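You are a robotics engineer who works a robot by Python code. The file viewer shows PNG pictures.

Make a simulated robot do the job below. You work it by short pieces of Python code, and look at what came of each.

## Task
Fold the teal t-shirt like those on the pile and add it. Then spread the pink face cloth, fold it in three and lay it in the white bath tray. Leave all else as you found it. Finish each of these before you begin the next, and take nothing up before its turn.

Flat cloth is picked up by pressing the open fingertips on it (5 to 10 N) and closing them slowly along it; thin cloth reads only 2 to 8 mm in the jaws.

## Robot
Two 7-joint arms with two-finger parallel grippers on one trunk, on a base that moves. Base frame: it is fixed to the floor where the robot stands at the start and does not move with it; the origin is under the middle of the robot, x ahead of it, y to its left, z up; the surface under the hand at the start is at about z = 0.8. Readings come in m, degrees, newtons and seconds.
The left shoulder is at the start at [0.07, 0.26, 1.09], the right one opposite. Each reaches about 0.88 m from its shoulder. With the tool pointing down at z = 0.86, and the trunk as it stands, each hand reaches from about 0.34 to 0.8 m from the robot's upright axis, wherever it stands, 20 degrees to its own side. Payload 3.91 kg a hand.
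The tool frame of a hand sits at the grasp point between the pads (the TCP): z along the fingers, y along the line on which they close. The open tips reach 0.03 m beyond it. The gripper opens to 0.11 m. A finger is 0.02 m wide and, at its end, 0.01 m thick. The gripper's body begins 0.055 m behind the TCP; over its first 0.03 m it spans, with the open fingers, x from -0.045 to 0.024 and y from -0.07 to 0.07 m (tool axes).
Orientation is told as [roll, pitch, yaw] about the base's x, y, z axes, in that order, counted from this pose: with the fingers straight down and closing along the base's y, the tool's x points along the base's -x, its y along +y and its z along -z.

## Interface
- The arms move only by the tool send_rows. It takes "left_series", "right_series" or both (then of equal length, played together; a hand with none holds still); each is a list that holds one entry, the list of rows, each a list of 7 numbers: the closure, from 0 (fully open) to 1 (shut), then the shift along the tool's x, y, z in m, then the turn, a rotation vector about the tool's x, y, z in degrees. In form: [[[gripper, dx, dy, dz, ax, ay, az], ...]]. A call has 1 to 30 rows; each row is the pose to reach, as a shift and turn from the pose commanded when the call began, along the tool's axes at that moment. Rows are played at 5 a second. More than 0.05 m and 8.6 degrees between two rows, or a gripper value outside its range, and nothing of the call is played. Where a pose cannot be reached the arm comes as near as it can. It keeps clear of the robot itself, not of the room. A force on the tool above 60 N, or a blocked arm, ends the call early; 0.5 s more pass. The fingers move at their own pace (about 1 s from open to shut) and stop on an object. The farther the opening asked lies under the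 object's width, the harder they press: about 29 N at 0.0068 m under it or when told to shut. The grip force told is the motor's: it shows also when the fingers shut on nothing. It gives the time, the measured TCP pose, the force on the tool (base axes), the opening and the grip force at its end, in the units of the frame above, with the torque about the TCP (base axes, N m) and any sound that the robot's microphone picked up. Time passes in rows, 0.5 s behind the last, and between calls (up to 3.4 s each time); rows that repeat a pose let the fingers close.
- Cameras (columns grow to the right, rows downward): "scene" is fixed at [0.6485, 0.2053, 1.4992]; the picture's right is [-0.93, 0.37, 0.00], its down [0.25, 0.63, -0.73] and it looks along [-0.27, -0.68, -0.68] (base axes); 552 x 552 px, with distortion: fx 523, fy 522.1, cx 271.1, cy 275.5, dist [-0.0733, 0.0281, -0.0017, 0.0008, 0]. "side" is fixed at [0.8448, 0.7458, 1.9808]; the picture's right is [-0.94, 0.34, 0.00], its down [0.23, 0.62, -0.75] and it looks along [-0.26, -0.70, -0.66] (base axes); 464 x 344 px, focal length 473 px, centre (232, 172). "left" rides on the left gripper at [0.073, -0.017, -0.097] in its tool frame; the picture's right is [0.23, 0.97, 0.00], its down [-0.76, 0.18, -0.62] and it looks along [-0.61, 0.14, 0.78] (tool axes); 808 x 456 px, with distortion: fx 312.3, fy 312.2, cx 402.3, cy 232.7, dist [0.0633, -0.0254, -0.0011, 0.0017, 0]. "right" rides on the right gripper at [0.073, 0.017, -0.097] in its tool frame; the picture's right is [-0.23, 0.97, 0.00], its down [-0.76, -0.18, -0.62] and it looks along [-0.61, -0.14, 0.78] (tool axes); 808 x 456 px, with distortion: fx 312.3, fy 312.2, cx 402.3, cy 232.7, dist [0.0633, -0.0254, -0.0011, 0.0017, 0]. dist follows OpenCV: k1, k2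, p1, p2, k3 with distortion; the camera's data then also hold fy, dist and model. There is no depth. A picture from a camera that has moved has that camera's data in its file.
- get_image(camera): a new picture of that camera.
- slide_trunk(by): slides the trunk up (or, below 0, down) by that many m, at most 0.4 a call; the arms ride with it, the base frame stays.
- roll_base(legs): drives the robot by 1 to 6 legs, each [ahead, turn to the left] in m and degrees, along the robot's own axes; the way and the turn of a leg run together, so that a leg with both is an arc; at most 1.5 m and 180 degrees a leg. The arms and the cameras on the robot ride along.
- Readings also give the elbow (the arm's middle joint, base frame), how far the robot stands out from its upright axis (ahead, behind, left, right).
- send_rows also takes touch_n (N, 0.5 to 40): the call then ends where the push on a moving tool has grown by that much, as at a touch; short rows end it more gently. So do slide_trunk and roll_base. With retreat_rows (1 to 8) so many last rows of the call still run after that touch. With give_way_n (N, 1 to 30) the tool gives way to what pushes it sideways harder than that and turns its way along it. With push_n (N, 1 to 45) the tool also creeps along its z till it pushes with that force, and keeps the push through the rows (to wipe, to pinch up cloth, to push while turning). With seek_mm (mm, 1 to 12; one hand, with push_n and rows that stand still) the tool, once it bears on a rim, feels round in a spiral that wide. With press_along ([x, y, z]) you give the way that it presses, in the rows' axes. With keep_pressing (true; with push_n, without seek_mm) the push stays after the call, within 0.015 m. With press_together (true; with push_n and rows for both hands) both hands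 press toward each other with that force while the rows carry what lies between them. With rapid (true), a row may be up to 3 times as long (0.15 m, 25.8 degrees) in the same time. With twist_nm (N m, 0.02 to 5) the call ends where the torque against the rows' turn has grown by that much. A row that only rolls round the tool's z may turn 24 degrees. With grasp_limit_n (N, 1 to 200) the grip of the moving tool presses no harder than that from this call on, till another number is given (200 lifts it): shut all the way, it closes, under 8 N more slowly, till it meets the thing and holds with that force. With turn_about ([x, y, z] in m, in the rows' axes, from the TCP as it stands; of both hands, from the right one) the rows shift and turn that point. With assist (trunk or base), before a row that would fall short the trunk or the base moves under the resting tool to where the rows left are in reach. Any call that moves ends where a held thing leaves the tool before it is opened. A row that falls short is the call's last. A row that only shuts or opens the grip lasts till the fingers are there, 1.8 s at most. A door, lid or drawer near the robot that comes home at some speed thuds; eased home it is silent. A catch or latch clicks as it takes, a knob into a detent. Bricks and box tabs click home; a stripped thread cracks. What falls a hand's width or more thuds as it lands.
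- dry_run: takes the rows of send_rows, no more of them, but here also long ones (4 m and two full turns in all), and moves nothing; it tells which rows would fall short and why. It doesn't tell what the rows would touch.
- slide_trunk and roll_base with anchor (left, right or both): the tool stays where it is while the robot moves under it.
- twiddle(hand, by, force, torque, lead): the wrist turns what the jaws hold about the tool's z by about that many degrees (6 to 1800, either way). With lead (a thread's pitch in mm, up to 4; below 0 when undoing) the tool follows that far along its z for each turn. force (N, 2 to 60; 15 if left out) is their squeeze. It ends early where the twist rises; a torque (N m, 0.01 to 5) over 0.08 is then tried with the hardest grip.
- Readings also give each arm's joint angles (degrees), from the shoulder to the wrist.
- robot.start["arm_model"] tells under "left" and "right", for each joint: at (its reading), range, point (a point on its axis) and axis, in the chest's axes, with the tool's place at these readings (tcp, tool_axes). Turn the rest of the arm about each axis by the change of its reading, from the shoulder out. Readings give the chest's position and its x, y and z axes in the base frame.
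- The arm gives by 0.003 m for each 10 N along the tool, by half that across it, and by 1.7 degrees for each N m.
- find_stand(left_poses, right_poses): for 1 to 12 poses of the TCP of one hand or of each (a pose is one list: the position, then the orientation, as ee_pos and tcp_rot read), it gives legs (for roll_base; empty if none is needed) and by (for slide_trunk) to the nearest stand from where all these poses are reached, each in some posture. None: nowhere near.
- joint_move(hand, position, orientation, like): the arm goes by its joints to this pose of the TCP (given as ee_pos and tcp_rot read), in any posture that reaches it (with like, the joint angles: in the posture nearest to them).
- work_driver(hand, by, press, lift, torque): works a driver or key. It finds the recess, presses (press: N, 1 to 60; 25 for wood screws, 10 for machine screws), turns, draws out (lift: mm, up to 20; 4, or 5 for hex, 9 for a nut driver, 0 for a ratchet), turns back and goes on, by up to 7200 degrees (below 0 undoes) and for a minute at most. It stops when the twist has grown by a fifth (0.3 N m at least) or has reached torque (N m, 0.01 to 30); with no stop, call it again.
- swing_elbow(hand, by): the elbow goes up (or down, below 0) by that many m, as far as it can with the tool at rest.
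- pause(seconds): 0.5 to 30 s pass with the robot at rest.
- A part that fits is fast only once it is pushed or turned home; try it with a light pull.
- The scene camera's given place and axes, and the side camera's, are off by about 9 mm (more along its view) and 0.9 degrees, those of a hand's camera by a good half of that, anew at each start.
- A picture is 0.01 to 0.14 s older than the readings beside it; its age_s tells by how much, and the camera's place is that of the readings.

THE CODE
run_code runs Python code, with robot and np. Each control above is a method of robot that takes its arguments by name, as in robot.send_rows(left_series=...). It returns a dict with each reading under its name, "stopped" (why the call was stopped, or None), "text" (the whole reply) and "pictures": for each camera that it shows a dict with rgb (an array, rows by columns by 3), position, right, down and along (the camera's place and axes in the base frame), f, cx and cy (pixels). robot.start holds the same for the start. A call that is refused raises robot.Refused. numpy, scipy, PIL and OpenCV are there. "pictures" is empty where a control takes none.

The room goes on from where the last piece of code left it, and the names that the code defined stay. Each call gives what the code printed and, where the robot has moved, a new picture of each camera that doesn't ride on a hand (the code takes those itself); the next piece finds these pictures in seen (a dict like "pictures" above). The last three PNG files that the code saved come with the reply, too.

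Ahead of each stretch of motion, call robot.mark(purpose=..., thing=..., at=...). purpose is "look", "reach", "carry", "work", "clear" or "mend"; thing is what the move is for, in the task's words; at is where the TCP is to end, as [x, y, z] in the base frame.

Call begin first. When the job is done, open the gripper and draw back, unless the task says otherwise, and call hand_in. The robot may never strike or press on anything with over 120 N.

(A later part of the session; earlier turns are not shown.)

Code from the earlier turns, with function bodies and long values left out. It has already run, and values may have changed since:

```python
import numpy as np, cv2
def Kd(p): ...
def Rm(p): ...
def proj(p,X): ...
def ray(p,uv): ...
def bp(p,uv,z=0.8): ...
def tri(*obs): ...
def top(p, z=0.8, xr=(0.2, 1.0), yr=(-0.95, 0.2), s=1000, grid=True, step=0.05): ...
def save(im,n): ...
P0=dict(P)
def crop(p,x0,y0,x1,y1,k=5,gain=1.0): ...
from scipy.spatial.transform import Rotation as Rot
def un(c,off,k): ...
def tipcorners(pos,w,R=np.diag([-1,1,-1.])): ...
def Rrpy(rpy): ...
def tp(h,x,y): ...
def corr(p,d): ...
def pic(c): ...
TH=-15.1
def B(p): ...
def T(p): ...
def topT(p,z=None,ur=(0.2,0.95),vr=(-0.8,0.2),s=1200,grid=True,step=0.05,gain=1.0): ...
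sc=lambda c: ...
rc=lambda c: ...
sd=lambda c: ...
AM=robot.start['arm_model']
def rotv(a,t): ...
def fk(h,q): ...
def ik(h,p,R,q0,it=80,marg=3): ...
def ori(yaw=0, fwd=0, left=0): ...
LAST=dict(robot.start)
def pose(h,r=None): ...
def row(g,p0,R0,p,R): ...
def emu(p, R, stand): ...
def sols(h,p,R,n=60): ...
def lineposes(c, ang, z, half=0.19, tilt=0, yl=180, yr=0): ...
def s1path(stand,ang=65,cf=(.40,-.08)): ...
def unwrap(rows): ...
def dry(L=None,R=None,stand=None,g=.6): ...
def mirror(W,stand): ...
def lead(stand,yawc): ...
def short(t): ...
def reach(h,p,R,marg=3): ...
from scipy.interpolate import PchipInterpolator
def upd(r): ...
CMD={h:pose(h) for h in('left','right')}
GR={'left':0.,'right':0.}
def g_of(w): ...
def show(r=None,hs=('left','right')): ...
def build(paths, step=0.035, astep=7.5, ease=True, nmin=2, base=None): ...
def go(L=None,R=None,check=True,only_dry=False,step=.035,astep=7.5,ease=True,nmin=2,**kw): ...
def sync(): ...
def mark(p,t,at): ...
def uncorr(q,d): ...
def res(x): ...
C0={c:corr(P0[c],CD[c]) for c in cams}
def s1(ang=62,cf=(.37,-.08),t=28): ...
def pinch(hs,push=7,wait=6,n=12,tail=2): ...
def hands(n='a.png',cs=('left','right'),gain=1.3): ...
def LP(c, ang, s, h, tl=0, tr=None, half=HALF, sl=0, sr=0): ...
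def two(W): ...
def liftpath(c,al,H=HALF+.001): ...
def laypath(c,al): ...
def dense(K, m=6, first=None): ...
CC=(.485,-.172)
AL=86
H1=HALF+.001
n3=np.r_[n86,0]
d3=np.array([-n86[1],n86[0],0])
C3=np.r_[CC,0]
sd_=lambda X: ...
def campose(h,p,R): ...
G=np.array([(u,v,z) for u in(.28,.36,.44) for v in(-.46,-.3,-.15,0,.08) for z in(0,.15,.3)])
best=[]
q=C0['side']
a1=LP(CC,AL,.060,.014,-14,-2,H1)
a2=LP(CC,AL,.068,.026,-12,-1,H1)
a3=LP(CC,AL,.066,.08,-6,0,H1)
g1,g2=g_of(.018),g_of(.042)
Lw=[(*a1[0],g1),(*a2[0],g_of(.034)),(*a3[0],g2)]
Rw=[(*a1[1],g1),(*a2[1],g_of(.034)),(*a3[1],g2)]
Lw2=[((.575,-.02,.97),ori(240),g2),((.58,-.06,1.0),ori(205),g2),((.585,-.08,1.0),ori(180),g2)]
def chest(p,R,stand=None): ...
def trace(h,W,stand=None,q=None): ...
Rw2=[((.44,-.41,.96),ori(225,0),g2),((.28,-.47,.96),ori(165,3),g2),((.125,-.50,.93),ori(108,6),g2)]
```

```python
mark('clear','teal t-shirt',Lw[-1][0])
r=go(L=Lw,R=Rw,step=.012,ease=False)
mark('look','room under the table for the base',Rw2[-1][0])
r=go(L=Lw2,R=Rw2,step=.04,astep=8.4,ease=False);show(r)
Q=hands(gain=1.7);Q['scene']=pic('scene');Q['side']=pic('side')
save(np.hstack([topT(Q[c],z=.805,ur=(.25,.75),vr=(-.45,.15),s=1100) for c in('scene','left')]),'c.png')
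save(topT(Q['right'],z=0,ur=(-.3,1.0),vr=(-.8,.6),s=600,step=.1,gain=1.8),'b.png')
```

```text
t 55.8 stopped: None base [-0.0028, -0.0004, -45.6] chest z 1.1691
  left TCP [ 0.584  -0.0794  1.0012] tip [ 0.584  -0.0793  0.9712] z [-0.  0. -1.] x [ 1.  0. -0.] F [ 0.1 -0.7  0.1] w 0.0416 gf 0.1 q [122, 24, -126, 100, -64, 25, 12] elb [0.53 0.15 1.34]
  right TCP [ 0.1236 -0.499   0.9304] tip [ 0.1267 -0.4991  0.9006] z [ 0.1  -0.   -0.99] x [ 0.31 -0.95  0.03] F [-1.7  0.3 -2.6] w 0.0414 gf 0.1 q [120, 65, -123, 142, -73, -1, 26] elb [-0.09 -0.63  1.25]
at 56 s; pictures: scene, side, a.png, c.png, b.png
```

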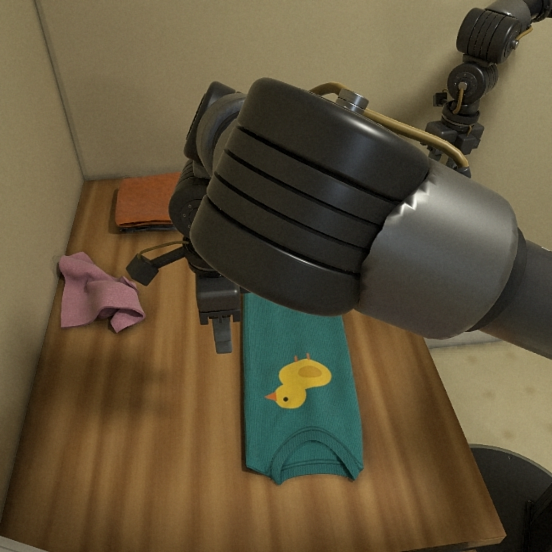

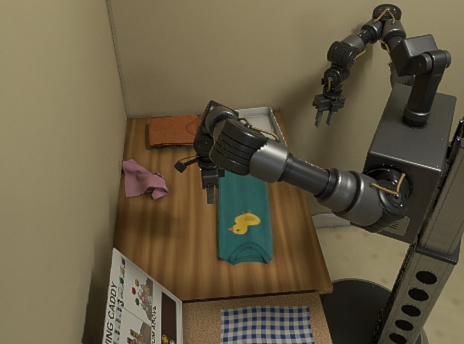

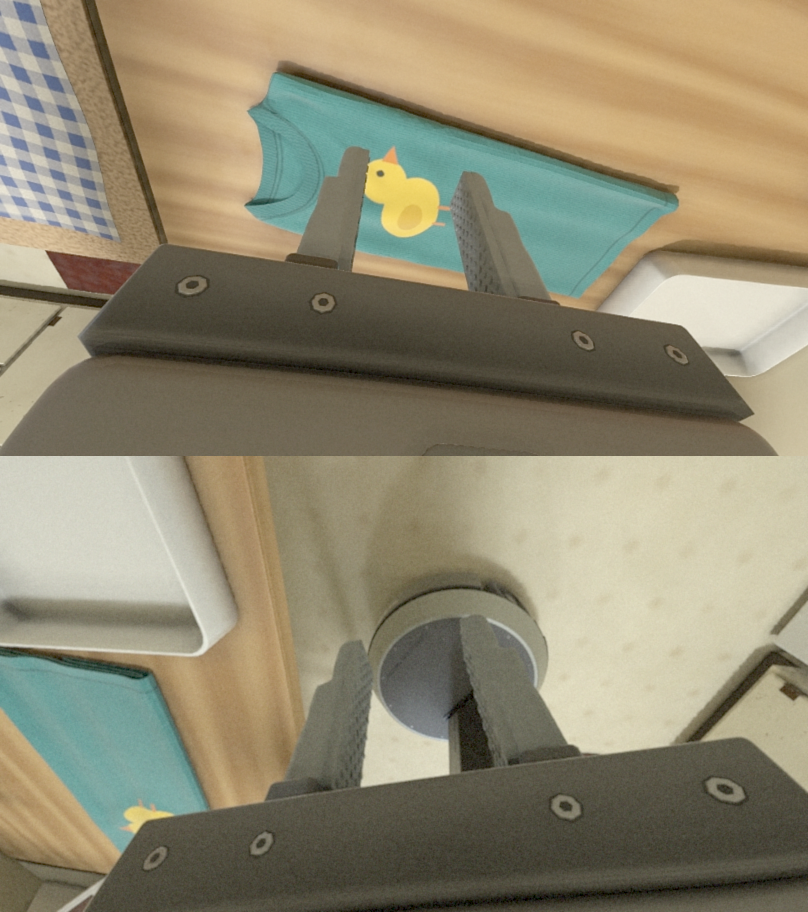

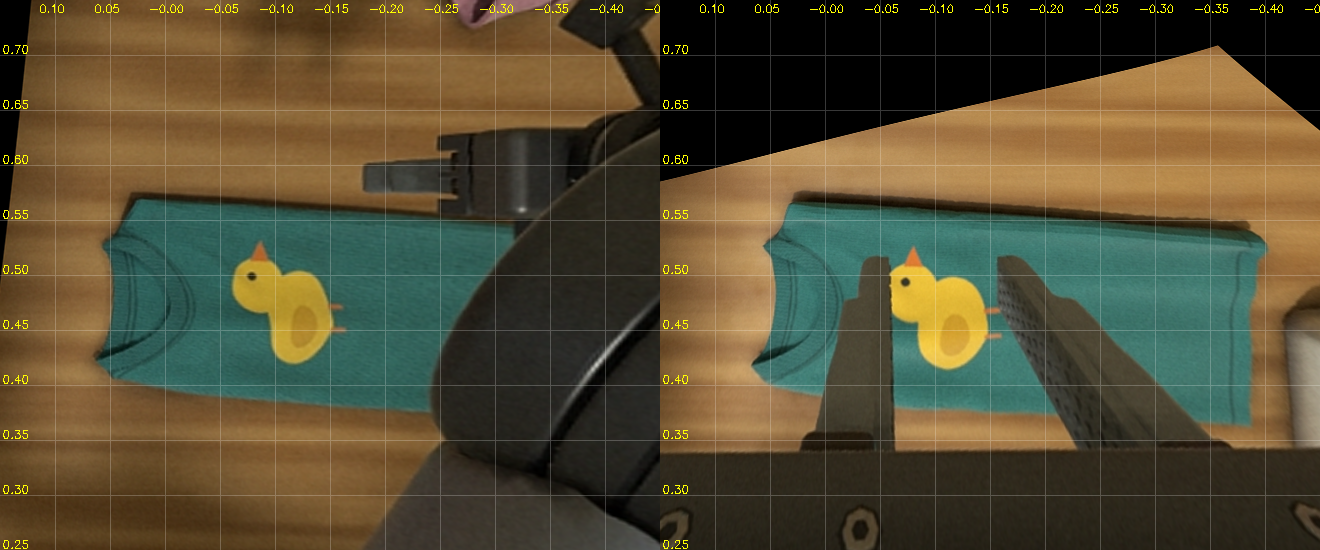

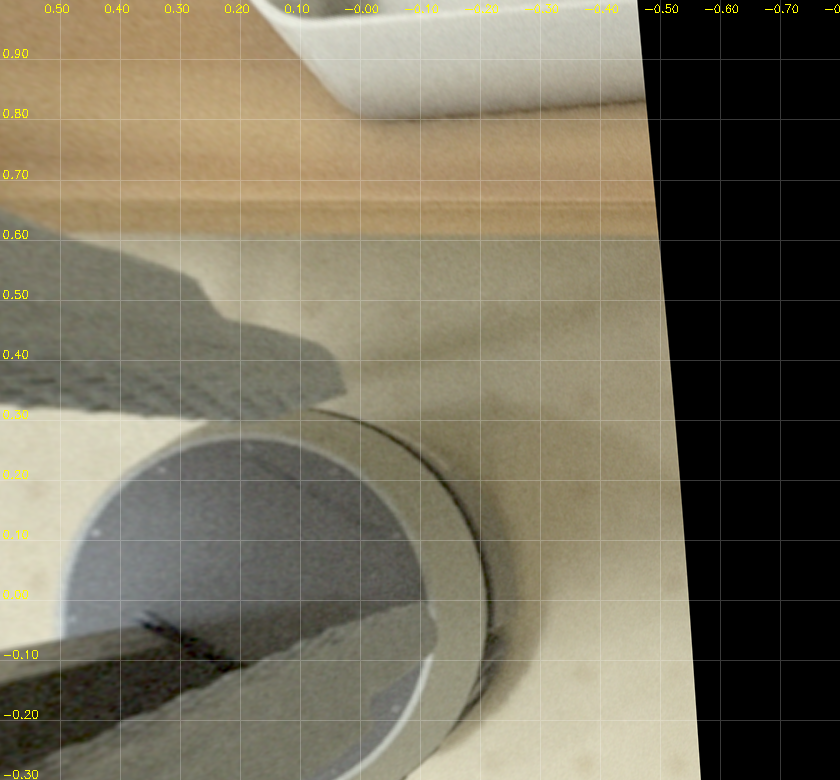

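```python
QL=Q
def intool(q,uv,h,y,r):
    p=np.array(r[h+'_ee_pos']);R=Rrpy(r[h+'_tcp_rot'])
    o=R.T@(q['position']-p);v=ray(q,uv)@R
    return (o+v*((y-o[1])/v[:,1])[:,None]).round(3)
print('right cam',intool(C0['scene'],un([(614,190),(594,170),(594,221),(573,203)],(0,0),2),'right',.02,robot.start))
print('right body',intool(C0['scene'],un([(417,235),(420,275),(428,200),(403,100),(432,165)],(0,0),2),'right',0.0,robot.start))
print('left',intool(Q['scene'],[(126,266),(141,253),(143,285),(243,300),(243,285),(198,300)],'left',0.0,LAST))
im=crop(C0['scene'],190,0,320,215,5,1.6);save(im,'a.png')
save(crop(Q['right'],0,170,230,400,4,1.5),'b.png')
save(crop(Q['scene'],220,290,390,500,5,1.4),'c.png')
for nm,a,b in [('Rtip',(248,111),(279,484)),('Ltip',(245,205),(356,481)),('Rsh',(276,72),(246,468)),('eye',(381,174),(285,399)),('beak',(392,146),(265,397))]:
    X,e=tri((Q['left'],a),(Q['scene'],b));print(nm,T(X).round(3),sd_(T(X)[None]),np.round(e,4))
print(sd_(T(bp(Q['left'],[(678,203),(580,297),(640,230)],.806))),sd_(T(bp(Q['right'],[(150,671-456),(60,655-456)],.806))))
```

```text
right cam [[ 0.096  0.02  -0.113]
 [ 0.08   0.02  -0.131]
 [ 0.081  0.02  -0.092]
 [ 0.064  0.02  -0.109]]
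right body [[-0.047  0.    -0.096]
 [-0.048  0.    -0.065]
 [-0.037  0.    -0.12 ]
 [-0.049  0.    -0.191]
 [-0.033  0.    -0.145]]
left [[ 0.101  0.    -0.102]
 [ 0.082  0.    -0.12 ]
 [ 0.088  0.    -0.071]
 [-0.028  0.    -0.031]
 [-0.029 -0.    -0.057]
 [ 0.027  0.    -0.038]]
Rtip [0.526 0.056 0.804] [[0.0248 0.23  ]] [0.0001 0.0001]
Ltip [0.42  0.065 0.806] [[-0.0813  0.2321]] [0.0005 0.0005]
Rsh [0.568 0.029 0.809] [[0.0685 0.2065]] [0.0012 0.0012]
eye [ 0.499 -0.073  0.815] [[0.0073 0.0995]] [0.0012 0.0012]
beak [ 0.53  -0.078  0.816] [[0.0386 0.0966]] [0. 0.]
[[ 0.0623 -0.2216]
 [-0.1034 -0.223 ]
 [ 0.0198 -0.2114]] [[-0.1041 -0.2217]
 [-0.0236 -0.2212]]
at 56 s; pictures: a.png, b.png, c.png
```

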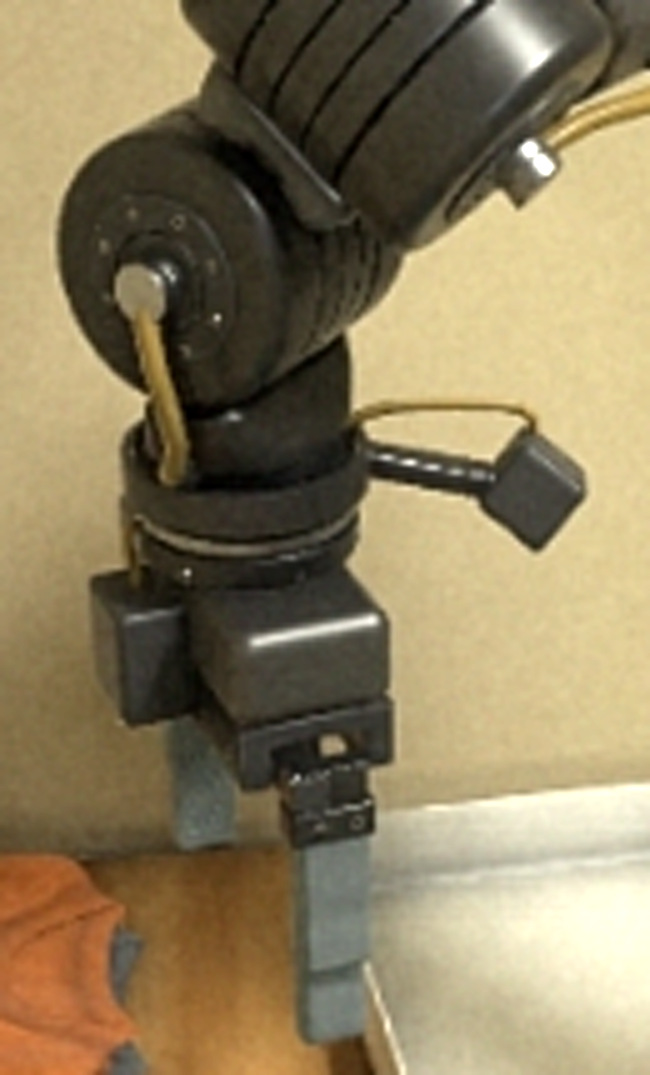

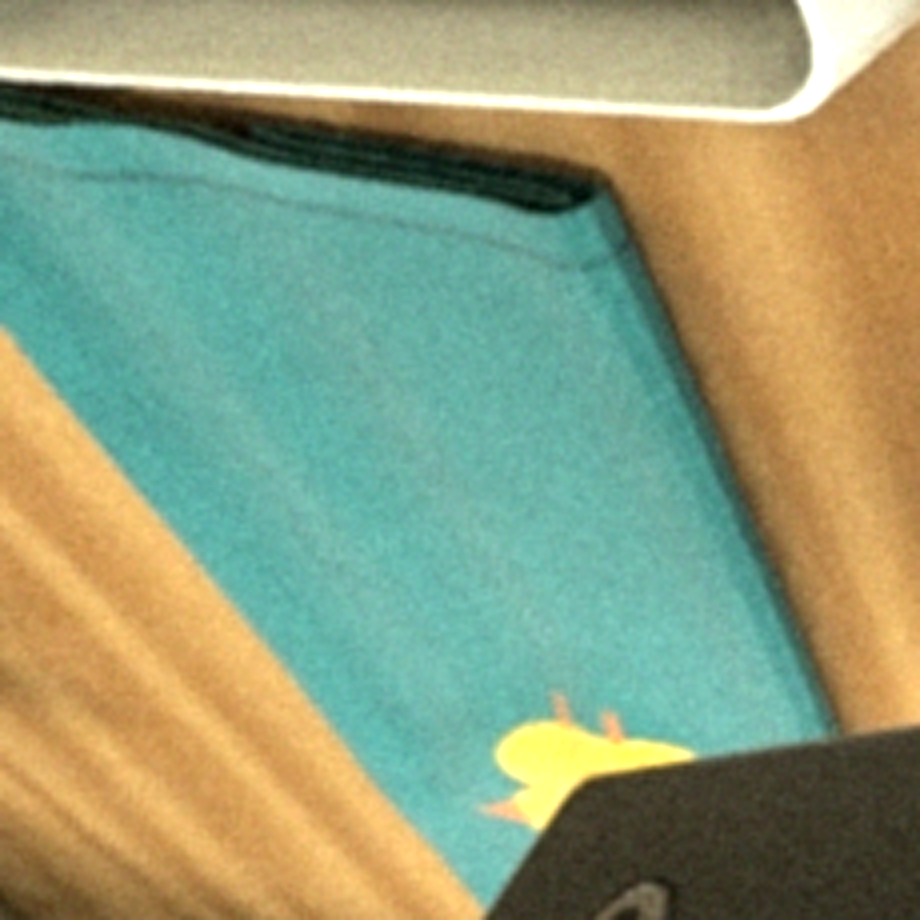

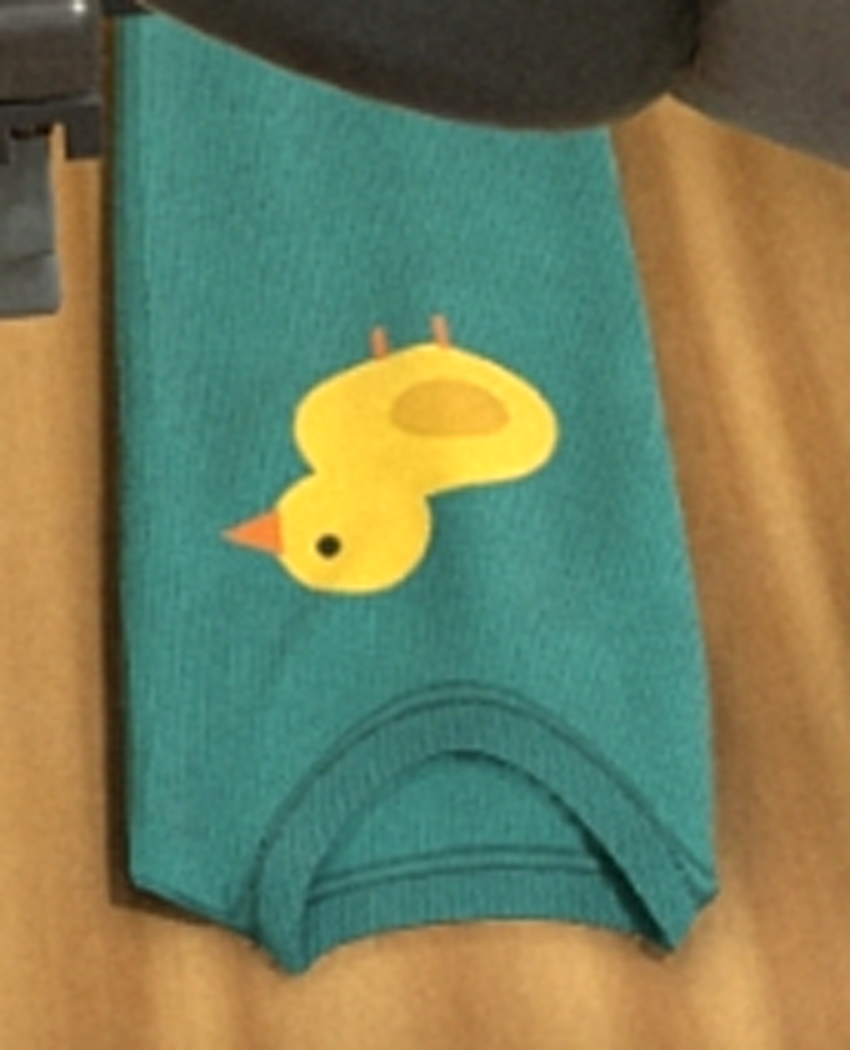

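```python
def PP(cu,cv,ang,z,half,tilt=0,ll=0,lr=0):
    # two fingertips on a line at table angle ang (left hand at +), tips at height z.
    # tilt: fingers lean toward the line's right-hand normal; ll, lr: wrist leans toward + along the line
    d=np.array([np.cos(np.radians(ang)),np.sin(np.radians(ang)),0]);n=np.array([d[1],-d[0],0]);o=[]
    for sg,l in((1,ll),(-1,lr)):
        R=Rot.from_rotvec(-d*np.radians(tilt)).as_matrix()@Rot.from_rotvec(-n*np.radians(l)).as_matrix()@ori(180+ang)
        o.append((np.array([cu,cv,z])+sg*half*d-.03*R[:,2],R))
    return o
def denseP(K,m=3):
    K=np.array(K,float);w=np.array([1,1,.002,1,1,.002,.002,.002])
    s=np.r_[0,np.cumsum(np.linalg.norm(np.diff(K,axis=0)*w,axis=1))]
    return [PP(*y) for y in PchipInterpolator(s,K,axis=0)(np.linspace(0,s[-1],m*(len(K)-1)+1)[1:])]
c2=(C3-.017*n3-.006*d3)[:2];H2=.072
w=PP(*c2,-4,.823,H2,0,6,-4);print(w[0][1][:,2],w[1][1][:,2],c2)
w2=PP(*c2,-4,.875,H2+.006,0,7,-5)
g5=g_of(.05)
Lw=[((.575,-.11,.985),ori(179,-2),g5),((.565,-.15,.95),ori(177,-5),g5),(*w2[0],g5),(*w[0],g5)]
Rw=[((.20,-.40,.96),ori(135,3),g5),((.32,-.24,.95),ori(168,5),g5),(*w2[1],g5),(*w[1],g5)]
go(L=Lw,R=Rw,only_dry=True);ql=trace('left',Lw);qr=trace('right',Rw)
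# rest of the carry, checked at the stands
up=[PP(*c2,-4,.803,H2,0,6,-4),PP(.475,-.19,5,.95,H2,0,6,-4),PP(.50,-.26,40,1.08,H2,5,8,-4),PP(.53,-.31,75,1.10,H2,10,8,-4),PP(.53,-.31,92,1.10,H2,12,10,-2)]
print(short(dry(L=Lw+[a[0] for a in up],R=Rw+[a[1] for a in up])['text']))
```

```text
[-0.10427384  0.00729154 -0.9945219 ] [ 0.06958655 -0.00486597 -0.99756405] [ 0.46762287 -0.17679952]
rows 17 DRY: every row is in reach
[ 0.575 -0.11   0.985] e 0.000 [119, 20, -125, 96, -63, 26, 13] elb [0.53 0.12 1.33] J5 [ 0.55 -0.1   1.25] J6 [ 0.58 -0.11  1.17]
[ 0.565 -0.15   0.95 ] e 0.000 [113, 15, -125, 89, -60, 28, 11] elb [0.53 0.07 1.3 ] J5 [ 0.55 -0.14  1.21] J6 [ 0.58 -0.15  1.14]
[ 0.549 -0.182  0.905] e 0.000 [107, 10, -125, 83, -58, 28, 11] elb [0.53 0.04 1.26] J5 [ 0.55 -0.18  1.17] J6 [ 0.57 -0.18  1.09]
[ 0.543 -0.182  0.853] e 0.000 [102, 9, -127, 83, -55, 22, 12] elb [0.53 0.03 1.23] J5 [ 0.54 -0.18  1.12] J6 [ 0.56 -0.18  1.04]
[ 0.2  -0.4   0.96] e 0.000 [119, 38, -117, 142, -66, 5, 25] elb [ 0.07 -0.58  1.31] J5 [ 0.18 -0.4   1.23] J6 [ 0.19 -0.4   1.15]
[ 0.32 -0.24  0.95] e 0.000 [113, 6, -109, 124, -63, 5, 9] elb [ 0.23 -0.44  1.31] J5 [ 0.29 -0.24  1.22] J6 [ 0.3  -0.24  1.14]
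[ 0.387 -0.171  0.905] e 0.000 [107, -9, -111, 105, -62, 6, -4] elb [ 0.28 -0.37  1.27] J5 [ 0.36 -0.17  1.17] J6 [ 0.37 -0.17  1.09]
[ 0.394 -0.172  0.853] e 0.000 [101, -11, -116, 100, -60, 3, -7] elb [ 0.29 -0.36  1.23] J5 [ 0.37 -0.17  1.12] J6 [ 0.38 -0.17  1.04]
Traceback (most recent call last):
  File "code37", line 23, in <module>
    print(short(dry(L=Lw+[a[0] for a in up],R=Rw+[a[1] for a in up])['text']))
                ~~~^^^^^^^^^^^^^^^^^^^^^^^^^^^^^^^^^^^^^^^^^^^^^^^^^
  File "code11", line 16, in dry
    kw[h+'_series']=[unwrap([row(g,p0,R0,*(emu(p,Rr,stand) if stand else (p,Rr))) for p,Rr in W])]
                                                                                      ^^^^
ValueError: too many values to unpack (expected 2)
at 56 s; pictures: scene, side
```

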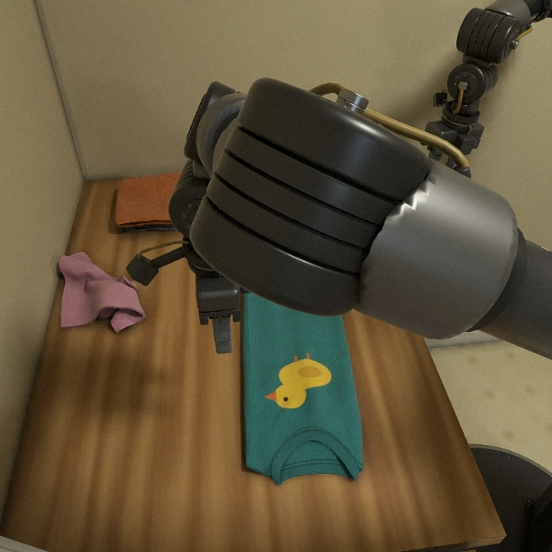

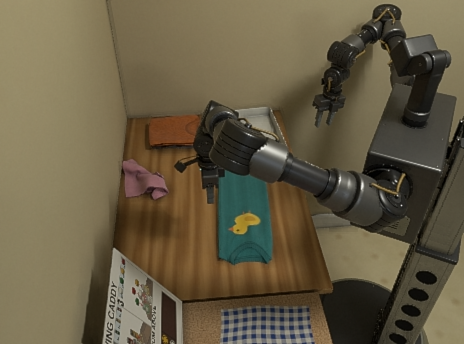

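```python
def dry(L=None,R=None,stand=None,g=.6):
    kw={}
    for h,W in (('left',L),('right',R)):
        if W is None:continue
        p0,R0=pose(h)
        kw[h+'_series']=[unwrap([row(g,p0,R0,*(emu(w[0],w[1],stand) if stand else w[:2])) for w in W])]
    return robot.dry_run(**kw)
print('column foot',bp(C0['side'],un([(1078,902),(1170,1030)],(0,0),3),.27).round(3))
def ik3(h,p,R,q0,j3):
    rg=np.array(AM[h]['range']);lo=rg[:,0]+2;hi=rg[:,1]-2;q=np.clip(np.array(q0,float),lo,hi);q[2]=j3;idx=[0,1,3,4,5,6]
    for k in range(30):
        pp,RR,pts,axs=fk(h,q)
        e=np.r_[p-pp,.2*Rot.from_matrix(R@RR.T).as_rotvec()];n=np.linalg.norm(e)
        if n<5e-4:break
        J=np.vstack([np.cross(axs,pp-pts).T,.2*axs.T])[:,idx]
        q[idx]+=np.degrees(J.T@np.linalg.solve(J@J.T+2e-4*np.eye(6),e*min(1,.1/n)));q=np.clip(q,lo,hi)
    return q,n,pts
def elb(h,w,stand,j3s=(-144,-135,-125)):
    pc,Rc,Rz,c=chest(w[0],w[1],stand);o=[]
    for j3 in j3s:
        q,e,pts=ik3(h,pc,Rc,[120,0,j3,70,-50,30,-80 if h=='right' else 80],j3)
        o.append(round(float((Rz@pts[3]+c)[1]),3) if e<1.5e-3 else None)
    return o
def laykeys(lr,t=12):
    return [PP(.58,-.61,90,1.07,H2,t+10,lr+10,lr),PP(.68,-.61,90,.96,H2,t+5,lr+10,lr),PP(.782,-.61,90,.865,H2,t,lr+10,lr)]
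for stand in [(.2,-.28,-25,.08),(.2,-.22,-25,.08),(.2,-.22,-35,.08),(.2,-.15,-35,.08),(.24,-.15,-35,.08),(.15,-.22,-28,.08),(.2,-.22,-28,-.04),(.2,-.22,-28,.2)]:
    for lr in (8,20):
        print(stand,lr,[elb('right',w[1],stand) for w in laykeys(lr)],'L',[any(e is not None for e in elb('left',w[0],stand)) for w in laykeys(lr)])
```

```text
column foot [[-0.05  -0.105  0.27 ]
 [-0.06   0.101  0.27 ]]
(0.2, -0.28, -25, 0.08) 8 [[-0.724, -0.756, -0.784], [-0.712, -0.739, -0.763], [-0.667, -0.68, -0.692]] L [True, True, True]
(0.2, -0.28, -25, 0.08) 20 [[-0.659, -0.697, -0.732], [-0.66, -0.692, -0.72], [-0.627, -0.642, -0.654]] L [True, True, True]
(0.2, -0.22, -25, 0.08) 8 [[-0.716, -0.741, -0.764], [-0.694, -0.717, -0.737], [-0.637, -0.647, -0.655]] L [False, True, True]
(0.2, -0.22, -25, 0.08) 20 [[-0.666, -0.697, -0.725], [-0.652, -0.679, -0.703], [-0.603, -0.615, -0.625]] L [True, True, True]
(0.2, -0.22, -35, 0.08) 8 [[-0.669, -0.698, -0.725], [-0.655, -0.677, -0.698], [-0.57, None, None]] L [True, True, True]
(0.2, -0.22, -35, 0.08) 20 [[-0.62, -0.655, -0.688], [-0.615, -0.641, -0.666], [None, None, None]] L [True, True, True]
(0.2, -0.15, -35, 0.08) 8 [[-0.643, -0.666, -0.687], [-0.621, -0.638, -0.654], [None, None, None]] L [True, True, True]
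(0.2, -0.15, -35, 0.08) 20 [[-0.609, -0.637, -0.663], [-0.591, -0.612, -0.631], [None, None, None]] L [True, True, True]
(0.24, -0.15, -35, 0.08) 8 [[-0.656, -0.679, -0.7], [-0.639, -0.659, -0.677], [-0.573, -0.573, -0.568]] L [False, True, True]
(0.24, -0.15, -35, 0.08) 20 [[-0.622, -0.65, -0.676], [-0.607, -0.632, -0.653], [-0.551, -0.557, -0.56]] L [True, True, True]
(0.15, -0.22, -28, 0.08) 8 [[-0.685, -0.711, -0.735], [-0.66, -0.68, -0.697], [None, None, None]] L [True, True, True]
(0.15, -0.22, -28, 0.08) 20 [[-0.639, -0.67, -0.699], [-0.622, -0.645, -0.665], [None, None, None]] L [True, True, True]
(0.2, -0.22, -28, -0.04) 8 [[-0.66, -0.686, -0.711], [-0.653, -0.676, -0.697], [-0.611, -0.618, -0.621]] L [True, True, True]
(0.2, -0.22, -28, -0.04) 20 [[-0.615, -0.647, -0.677], [-0.613, -0.641, -0.666], [-0.58, -0.59, -0.597]] L [True, True, True]
(0.2, -0.22, -28, 0.2) 8 [[-0.738, -0.762, -0.783], [-0.7, -0.72, -0.738], [-0.607, -0.604, -0.597]] L [False, True, True]
(0.2, -0.22, -28, 0.2) 20 [[-0.686, -0.717, -0.743], [-0.659, -0.683, -0.704], [-0.572, -0.571, -0.57]] L [True, True, True]
at 56 s; pictures: none, as the robot has not moved
```

```python
def laykeys(lr,t=(-15,-3,10),dl=10):
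    return [PP(.575,-.61,90,1.07,H2,t[0],lr+dl,lr),PP(.68,-.61,90,.96,H2,t[1],lr+dl,lr),PP(.782,-.61,90,.865,H2,t[2],lr+dl,lr)]
for stand in [(.2,-.22,-30,0),(.2,-.22,-25,0),(.2,-.25,-30,0),(.2,-.19,-25,0),(.2,-.25,-35,0),(.18,-.25,-28,0)]:
    for lr in (10,18):
        print(stand,lr,[elb('right',w[1],stand,(-142,-128)) for w in laykeys(lr)],'L',[elb('left',w[0],stand,(-142,-128)) for w in laykeys(lr)])
```

```text
(0.2, -0.22, -30, 0) 10 [[None, None], [-0.6, None], [-0.594, -0.588]] L [[-0.188, -0.174], [-0.214, -0.199], [-0.234, -0.217]]
(0.2, -0.22, -30, 0) 18 [[None, None], [-0.582, None], [-0.574, -0.576]] L [[-0.166, -0.15], [-0.19, -0.171], [-0.207, -0.185]]
(0.2, -0.22, -25, 0) 10 [[None, None], [-0.622, -0.643], [-0.62, -0.632]] L [[-0.19, -0.174], [-0.213, -0.198], [-0.232, -0.217]]
(0.2, -0.22, -25, 0) 18 [[None, None], [-0.603, None], [-0.599, -0.614]] L [[-0.169, -0.15], [-0.19, -0.17], [-0.205, -0.185]]
(0.2, -0.25, -30, 0) 10 [[None, None], [-0.616, -0.634], [-0.613, -0.616]] L [[-0.192, -0.177], [-0.219, -0.202], [-0.24, -0.22]]
(0.2, -0.25, -30, 0) 18 [[None, None], [-0.595, None], [-0.591, -0.597]] L [[-0.17, -0.152], [-0.195, -0.174], [-0.211, -0.188]]
(0.2, -0.19, -25, 0) 10 [[None, None], [-0.606, None], [-0.602, -0.609]] L [[-0.184, -0.171], [-0.206, -0.195], [-0.225, -0.214]]
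(0.2, -0.19, -25, 0) 18 [[None, None], [-0.589, None], [-0.583, -0.595]] L [[-0.164, -0.146], [-0.183, -0.166], [-0.199, -0.182]]
(0.2, -0.25, -35, 0) 10 [[None, None], [-0.593, None], [None, None]] L [[-0.19, -0.178], [-0.219, -0.204], [-0.241, -0.221]]
(0.2, -0.25, -35, 0) 18 [[None, None], [-0.575, None], [None, None]] L [[-0.167, -0.153], [-0.194, -0.176], [-0.212, -0.189]]
(0.18, -0.25, -28, 0) 10 [[None, None], [-0.611, None], [-0.602, -0.58]] L [[-0.191, -0.176], [-0.217, -0.201], [-0.237, -0.219]]
(0.18, -0.25, -28, 0) 18 [[None, None], [-0.592, None], [-0.579, -0.567]] L [[-0.169, -0.15], [-0.192, -0.171], [-0.208, -0.186]]
at 56 s; pictures: none, as the robot has not moved
```

```python
for stand in [(.2,-.22,-26,0),(.2,-.22,-26,.08),(.2,-.25,-28,.04)]:
  for t in (-10,0,8):
    for lr in (12,20):
        w=laykeys(lr,(t,4,10))[0][1];pc,Rc,Rz,c=chest(*w,stand);o=[]
        for j3 in (-142,-128):
            q,e,pts=ik3('right',pc,Rc,[130,0,j3,70,-50,50,-120],j3);o.append('%.3f %s v%.3f'%(e,q.round().astype(int).tolist(),(Rz@pts[3]+c)[1]))
        print(stand,t,lr,*o)
```

```text
(0.2, -0.22, -26, 0) -10 12 0.000 [142, 5, -142, 83, -78, 52, -156] v-0.610 0.064 [136, 9, -128, 78, -82, 43, -162] v-0.639
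(0.2, -0.22, -26, 0) -10 20 0.000 [143, 2, -142, 87, -78, 47, -152] v-0.590 0.062 [137, 7, -128, 83, -82, 39, -157] v-0.624
(0.2, -0.22, -26, 0) 0 12 0.000 [148, 12, -142, 95, -63, 45, -140] v-0.632 0.000 [142, 17, -128, 92, -80, 38, -145] v-0.668
(0.2, -0.22, -26, 0) 0 20 0.000 [149, 8, -142, 98, -65, 40, -137] v-0.608 0.000 [142, 13, -128, 95, -81, 34, -142] v-0.649
(0.2, -0.22, -26, 0) 8 12 0.000 [152, 16, -142, 103, -55, 37, -131] v-0.648 0.000 [145, 22, -128, 101, -71, 32, -136] v-0.687
(0.2, -0.22, -26, 0) 8 20 0.000 [152, 12, -142, 106, -58, 32, -128] v-0.622 0.000 [145, 18, -128, 104, -74, 28, -132] v-0.665
(0.2, -0.22, -26, 0.08) -10 12 0.000 [137, 8, -142, 92, -67, 43, -142] v-0.637 0.006 [130, 13, -128, 89, -82, 36, -147] v-0.672
(0.2, -0.22, -26, 0.08) -10 20 0.000 [137, 5, -142, 95, -68, 39, -139] v-0.615 0.016 [131, 10, -128, 92, -82, 32, -144] v-0.653
(0.2, -0.22, -26, 0.08) 0 12 0.000 [142, 14, -142, 103, -57, 34, -131] v-0.658 0.000 [135, 19, -128, 101, -73, 29, -135] v-0.696
(0.2, -0.22, -26, 0.08) 0 20 0.000 [142, 9, -142, 105, -59, 29, -127] v-0.632 0.000 [135, 15, -128, 103, -76, 24, -131] v-0.675
(0.2, -0.22, -26, 0.08) 8 12 0.000 [144, 18, -142, 110, -52, 25, -125] v-0.675 0.000 [137, 24, -128, 109, -67, 22, -128] v-0.714
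(0.2, -0.22, -26, 0.08) 8 20 0.000 [145, 13, -142, 112, -55, 21, -121] v-0.646 0.000 [137, 19, -128, 111, -70, 17, -124] v-0.690
(0.2, -0.25, -28, 0.04) -10 12 0.000 [141, 2, -142, 89, -66, 51, -142] v-0.626 0.012 [135, 7, -128, 85, -82, 43, -150] v-0.662
(0.2, -0.25, -28, 0.04) -10 20 0.000 [142, -2, -142, 92, -67, 46, -140] v-0.602 0.019 [135, 3, -128, 88, -82, 39, -146] v-0.643
(0.2, -0.25, -28, 0.04) 0 12 0.000 [146, 7, -142, 100, -54, 41, -129] v-0.646 0.000 [140, 13, -128, 98, -71, 36, -135] v-0.687
(0.2, -0.25, -28, 0.04) 0 20 0.000 [147, 3, -142, 102, -56, 37, -127] v-0.617 0.000 [140, 9, -128, 100, -74, 32, -132] v-0.663
(0.2, -0.25, -28, 0.04) 8 12 0.000 [149, 11, -142, 108, -48, 33, -122] v-0.660 0.000 [142, 17, -128, 106, -64, 29, -127] v-0.704
(0.2, -0.25, -28, 0.04) 8 20 0.000 [150, 6, -142, 110, -51, 29, -119] v-0.629 0.000 [143, 13, -128, 108, -68, 25, -123] v-0.678
at 56 s; pictures: none, as the robot has not moved
```

```python
X,e=tri((QL['right'],(204,652-456)),(QL['scene'],(370,222)));print('tray rim',T(X).round(3),e)
X,e=tri((QL['left'],(650,250)),(pic('side'),(240,160)));
ST1=(-.0026,-.001,-30.5,0);ST3=(.2,-.22,-27,0)
wA=PP(*c2,-4,.903,H2,0,6,-4)
Lw=[((.575,-.12,.985),ori(179,-2),g5),((.562,-.165,.965),ori(177,-5),g5),(*wA[0],g5)]
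Rw=[((.20,-.40,.965),ori(135,3),g5),((.32,-.23,.965),ori(168,5),g5),(*wA[1],g5)]
go(L=Lw,R=Rw,only_dry=True)
KC=[(*c2,-4,.803,H2,0,6,-4),(.470,-.185,2,.93,H2,0,6,-4),(.475,-.23,25,1.06,H2,0,8,-2),(.46,-.29,60,1.11,H2,-3,12,2),(.445,-.31,80,1.115,H2,-6,16,6)]
up=[PP(*k) for k in KC]
pre=lambda W:[(w[0]-[0,0,.08],w[1]) for w in W]
print(short(dry(L=pre(Lw)+[a[0] for a in up],R=pre(Rw)+[a[1] for a in up],stand=ST1)['text']))
# continue at the pile: express those poses as if seen from the first stand
def restand(w,A,Bs):
    pc,Rc,_,_=chest(w[0],w[1],A);_,_,Rz,c=chest(w[0],w[1],Bs);return Rz@pc+c,Rz@Rc
lk=[PP(.56,-.61,90,1.10,H2,-8,24,14)]+laykeys(14,(-8,0,8))
print(short(dry(L=pre(Lw)+[a[0] for a in up]+[restand(a[0],ST3,ST1) for a in lk],R=pre(Rw)+[a[1] for a in up]+[restand(a[1],ST3,ST1) for a in lk],stand=ST1)['text']))
print([restand(w,ST1,ST3)[0].round(3) for w in up[-1]])
```

```text
tray rim [ 0.273 -0.446  0.848] [0.0015149696598437592, 0.0015149696598438047]
rows 15 DRY: every row is in reach
Traceback (most recent call last):
  File "code41", line 12, in <module>
    print(short(dry(L=pre(Lw)+[a[0] for a in up],R=pre(Rw)+[a[1] for a in up],stand=ST1)['text']))
                      ~~~^^^^
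  File "code41", line 11, in <lambda>
    pre=lambda W:[(w[0]-[0,0,.08],w[1]) for w in W]
                   ~~~~^~~~~~~~~~
TypeError: unsupported operand type(s) for -: 'tuple' and 'list'
at 56 s; pictures: scene, side
```

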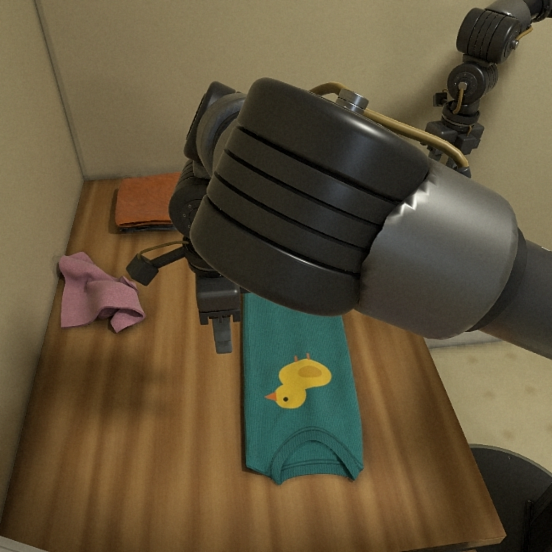

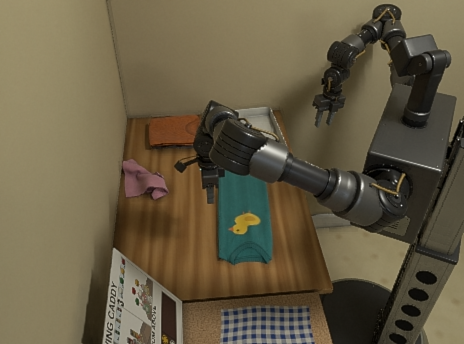

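```python
pre=lambda W:[(np.array(w[0])-[0,0,.08],w[1]) for w in W]
print(short(dry(L=pre(Lw)+[a[0] for a in up],R=pre(Rw)+[a[1] for a in up],stand=ST1)['text']))
def restand(w,A,Bs):
    pc,Rc,_,_=chest(w[0],w[1],A);_,_,Rz,c=chest(w[0],w[1],Bs);return Rz@pc+c,Rz@Rc
lk=[PP(.56,-.61,90,1.10,H2,-8,24,14)]+laykeys(14,(-8,0,8))
print(short(dry(L=pre(Lw)+[a[0] for a in up]+[restand(a[0],ST3,ST1) for a in lk],R=pre(Rw)+[a[1] for a in up]+[restand(a[1],ST3,ST1) for a in lk],stand=ST1)['text']))
print([restand(w,ST1,ST3)[0].round(3) for w in up[-1]])
```

```text
right hand would fall short: row 8 (row 8: joint 3, 5 at its end ; short by 0.013 m and 9.0 degrees; the last pose is in reach with the trunk moved by 0.05 m; )
right hand would fall short: row 8 (row 8: joint 3, 5 at its end ; short by 0.013 m and 9.0 degrees; another posture of the arm reaches the last pose; )
[array([ 0.678, -0.422,  1.144]), array([ 0.661, -0.57 ,  1.145])]
at 56 s; pictures: scene, side
```

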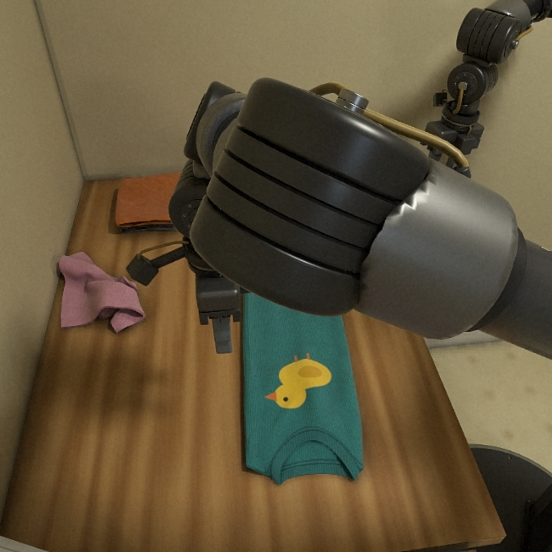

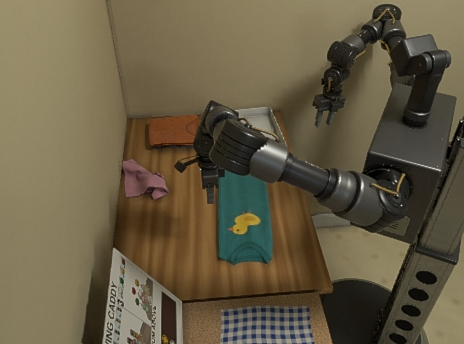

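```python
mark('reach','teal t-shirt',PP(*c2,-4,.803,H2,0,6,-4)[1][0])
r=go(L=Lw,R=Rw,step=.04,astep=8.4);show(r)
r=upd(robot.slide_trunk(by=-.078));sync();show(r)
Q=hands();Q['scene']=pic('scene');Q['side']=pic('side')
```

```text
t 58.8 stopped: None base [-0.0028, -0.0004, -45.6] chest z 1.169
  left TCP [ 0.542  -0.1811  0.9342] tip [ 0.5388 -0.1808  0.9044] z [-0.11  0.01 -0.99] x [ 0.99 -0.07 -0.11] F [ 0.1 -0.5  0. ] w 0.0496 gf 0.1 q [110, 10, -123, 86, -61, 28, 12] elb [0.52 0.04 1.28]
  right TCP [ 0.3932 -0.1712  0.933 ] tip [ 0.3951 -0.1714  0.9031] z [ 0.07 -0.01 -1.  ] x [ 0.99 -0.07  0.07] F [-0.9  0.4 -3. ] w 0.0494 gf 0.1 q [111, -8, -110, 104, -63, 11, -4] elb [ 0.27 -0.36  1.29]
t 60.4 stopped: None base [-0.0028, -0.0004, -45.6] chest z 1.091
  left TCP [ 0.5415 -0.1813  0.857 ] tip [ 0.5383 -0.1811  0.8272] z [-0.11  0.01 -0.99] x [ 0.99 -0.07 -0.11] F [-0.  -0.7 -0.1] w 0.0496 gf 0.1 q [111, 10, -124, 86, -60, 28, 13] elb [0.52 0.04 1.21]
  right TCP [ 0.3922 -0.1715  0.8563] tip [ 0.3943 -0.1718  0.8264] z [ 0.07 -0.01 -1.  ] x [ 0.99 -0.08  0.07] F [-1.3  0.5 -2.4] w 0.0494 gf 0.0 q [111, -8, -110, 104, -63, 11, -4] elb [ 0.27 -0.36  1.21]
at 60 s; pictures: scene, side, a.png
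```

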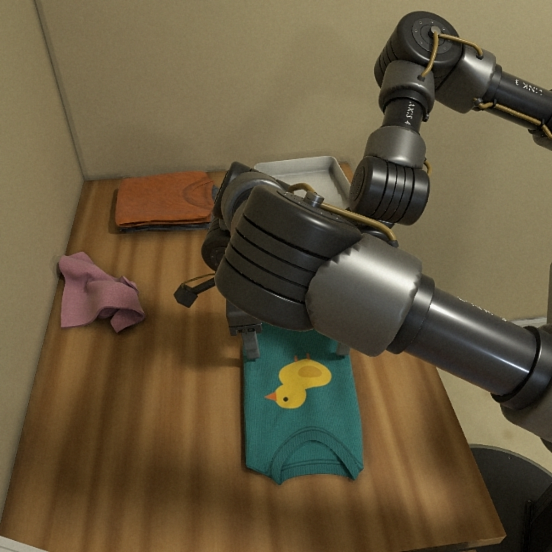

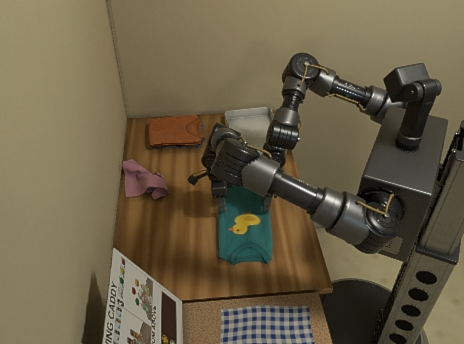

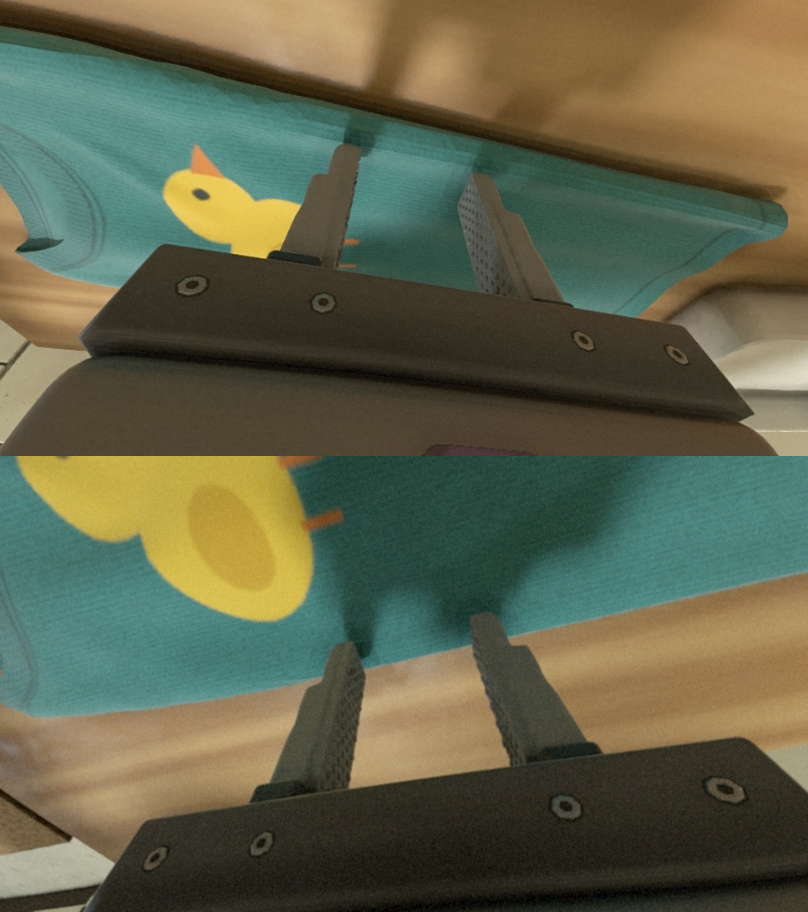

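```python
def pinch(hs,push=7,down=0.,wait=5,n=12,tail=2):
    kw={}
    for h in hs:
        gs=[GR[h]]*wait+list(np.linspace(GR[h],1,n+1)[1:])+[1]*tail
        kw[h+'_series']=[[[float(g),0,0,float(down*min(1,(i+1)/2)),0,0,0] for i,g in enumerate(gs)]]
    r=upd(robot.send_rows(push_n=push,**kw))
    for h in hs: GR[h]=1.;CMD[h]=pose(h)
    return r
r=pinch(['left','right'],8,.010,wait=7);show(r)
Q=hands()
```

```text
t 70.3 stopped: None base [-0.0028, -0.0004, -45.6] chest z 1.091
  left TCP [ 0.5384 -0.1813  0.8349] tip [ 0.5353 -0.1811  0.8051] z [-0.1   0.01 -0.99] x [ 0.99 -0.07 -0.1 ] F [-0.8 -1.2  8. ] w 0.007 gf 14.3 q [108, 10, -124, 86, -59, 26, 13] elb [0.52 0.04 1.19]
  right TCP [ 0.3939 -0.1711  0.8342] tip [ 0.3962 -0.1714  0.8043] z [ 0.08 -0.01 -1.  ] x [ 0.99 -0.08  0.08] F [-0.6 -0.2  8.7] w 0.0072 gf 12.2 q [108, -9, -111, 103, -63, 8, -4] elb [ 0.28 -0.36  1.2 ]
at 70 s; pictures: scene, side, a.png
```

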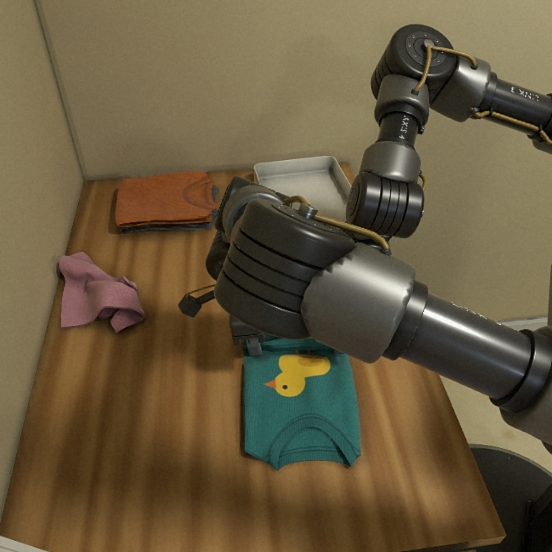

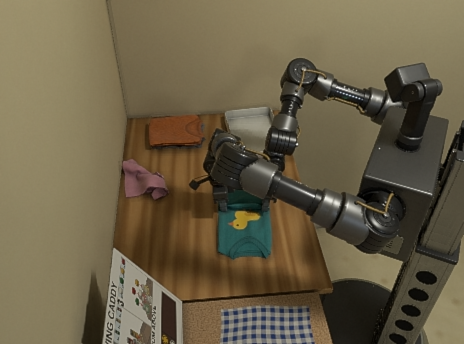

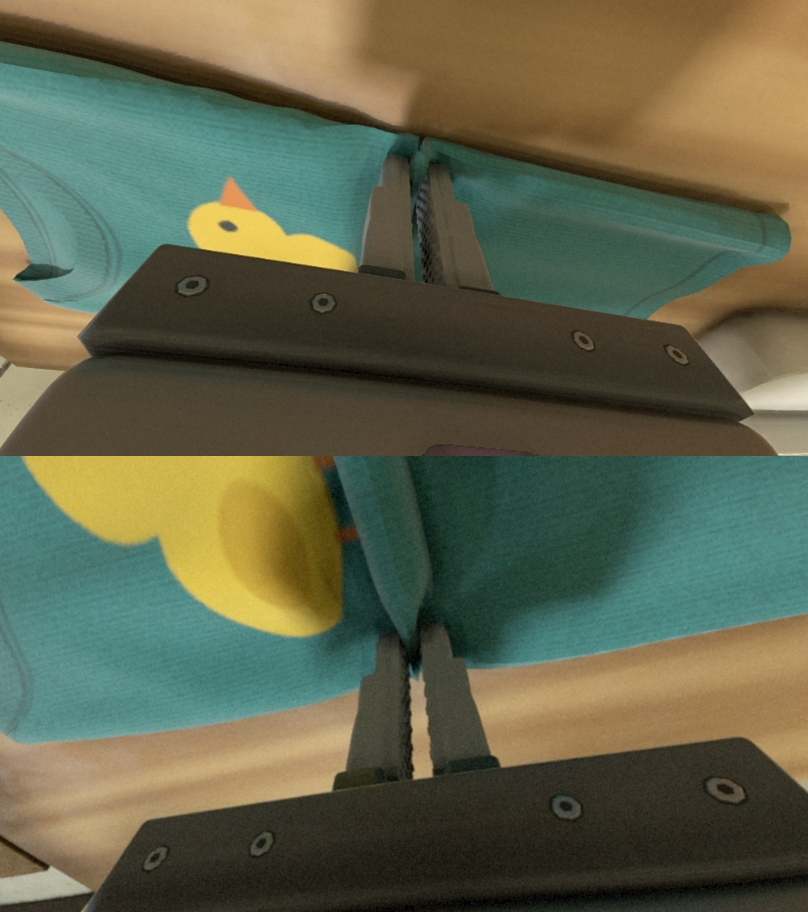

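```python
H2=.0705
KC=[(.4657,-.1763,-4,.805,.0697,0,6,-4),(.467,-.178,-3,.92,H2,0,6,-4),(.47,-.19,5,1.03,H2,0,7,-3),(.463,-.24,36,1.088,H2,1,10,0),(.425,-.305,80,1.10,H2,2,17,7)]
W=denseP(KC)
mark('work','teal t-shirt',W[-1][1][0])
r=go(**two(W),step=.02,astep=4.5);show(r)
Q=hands();Q['scene']=pic('scene');Q['side']=pic('side')
```

```text
t 78.1 stopped: None base [-0.0028, -0.0004, -45.6] chest z 1.0911
  left TCP [ 0.4389 -0.2272  1.125 ] tip [ 0.4384 -0.2361  1.0963] z [-0.02 -0.3  -0.96] x [ 0.18  0.94 -0.29] F [ 0.1 -1.  -0.6] w 0.0068 gf 13.7 q [132, 13, -97, 95, -70, 34, 111] elb [0.46 0.1  1.34]
  right TCP [ 0.4162 -0.3722  1.1236] tip [ 0.4164 -0.3759  1.0938] z [ 0.01 -0.12 -0.99] x [ 0.17  0.98 -0.12] F [-0.8  0.7 -2.3] w 0.0048 gf 29.0 q [144, -1, -134, 80, -65, 55, -130] elb [ 0.15 -0.35  1.39]
at 80 s; pictures: scene, side, a.png
```

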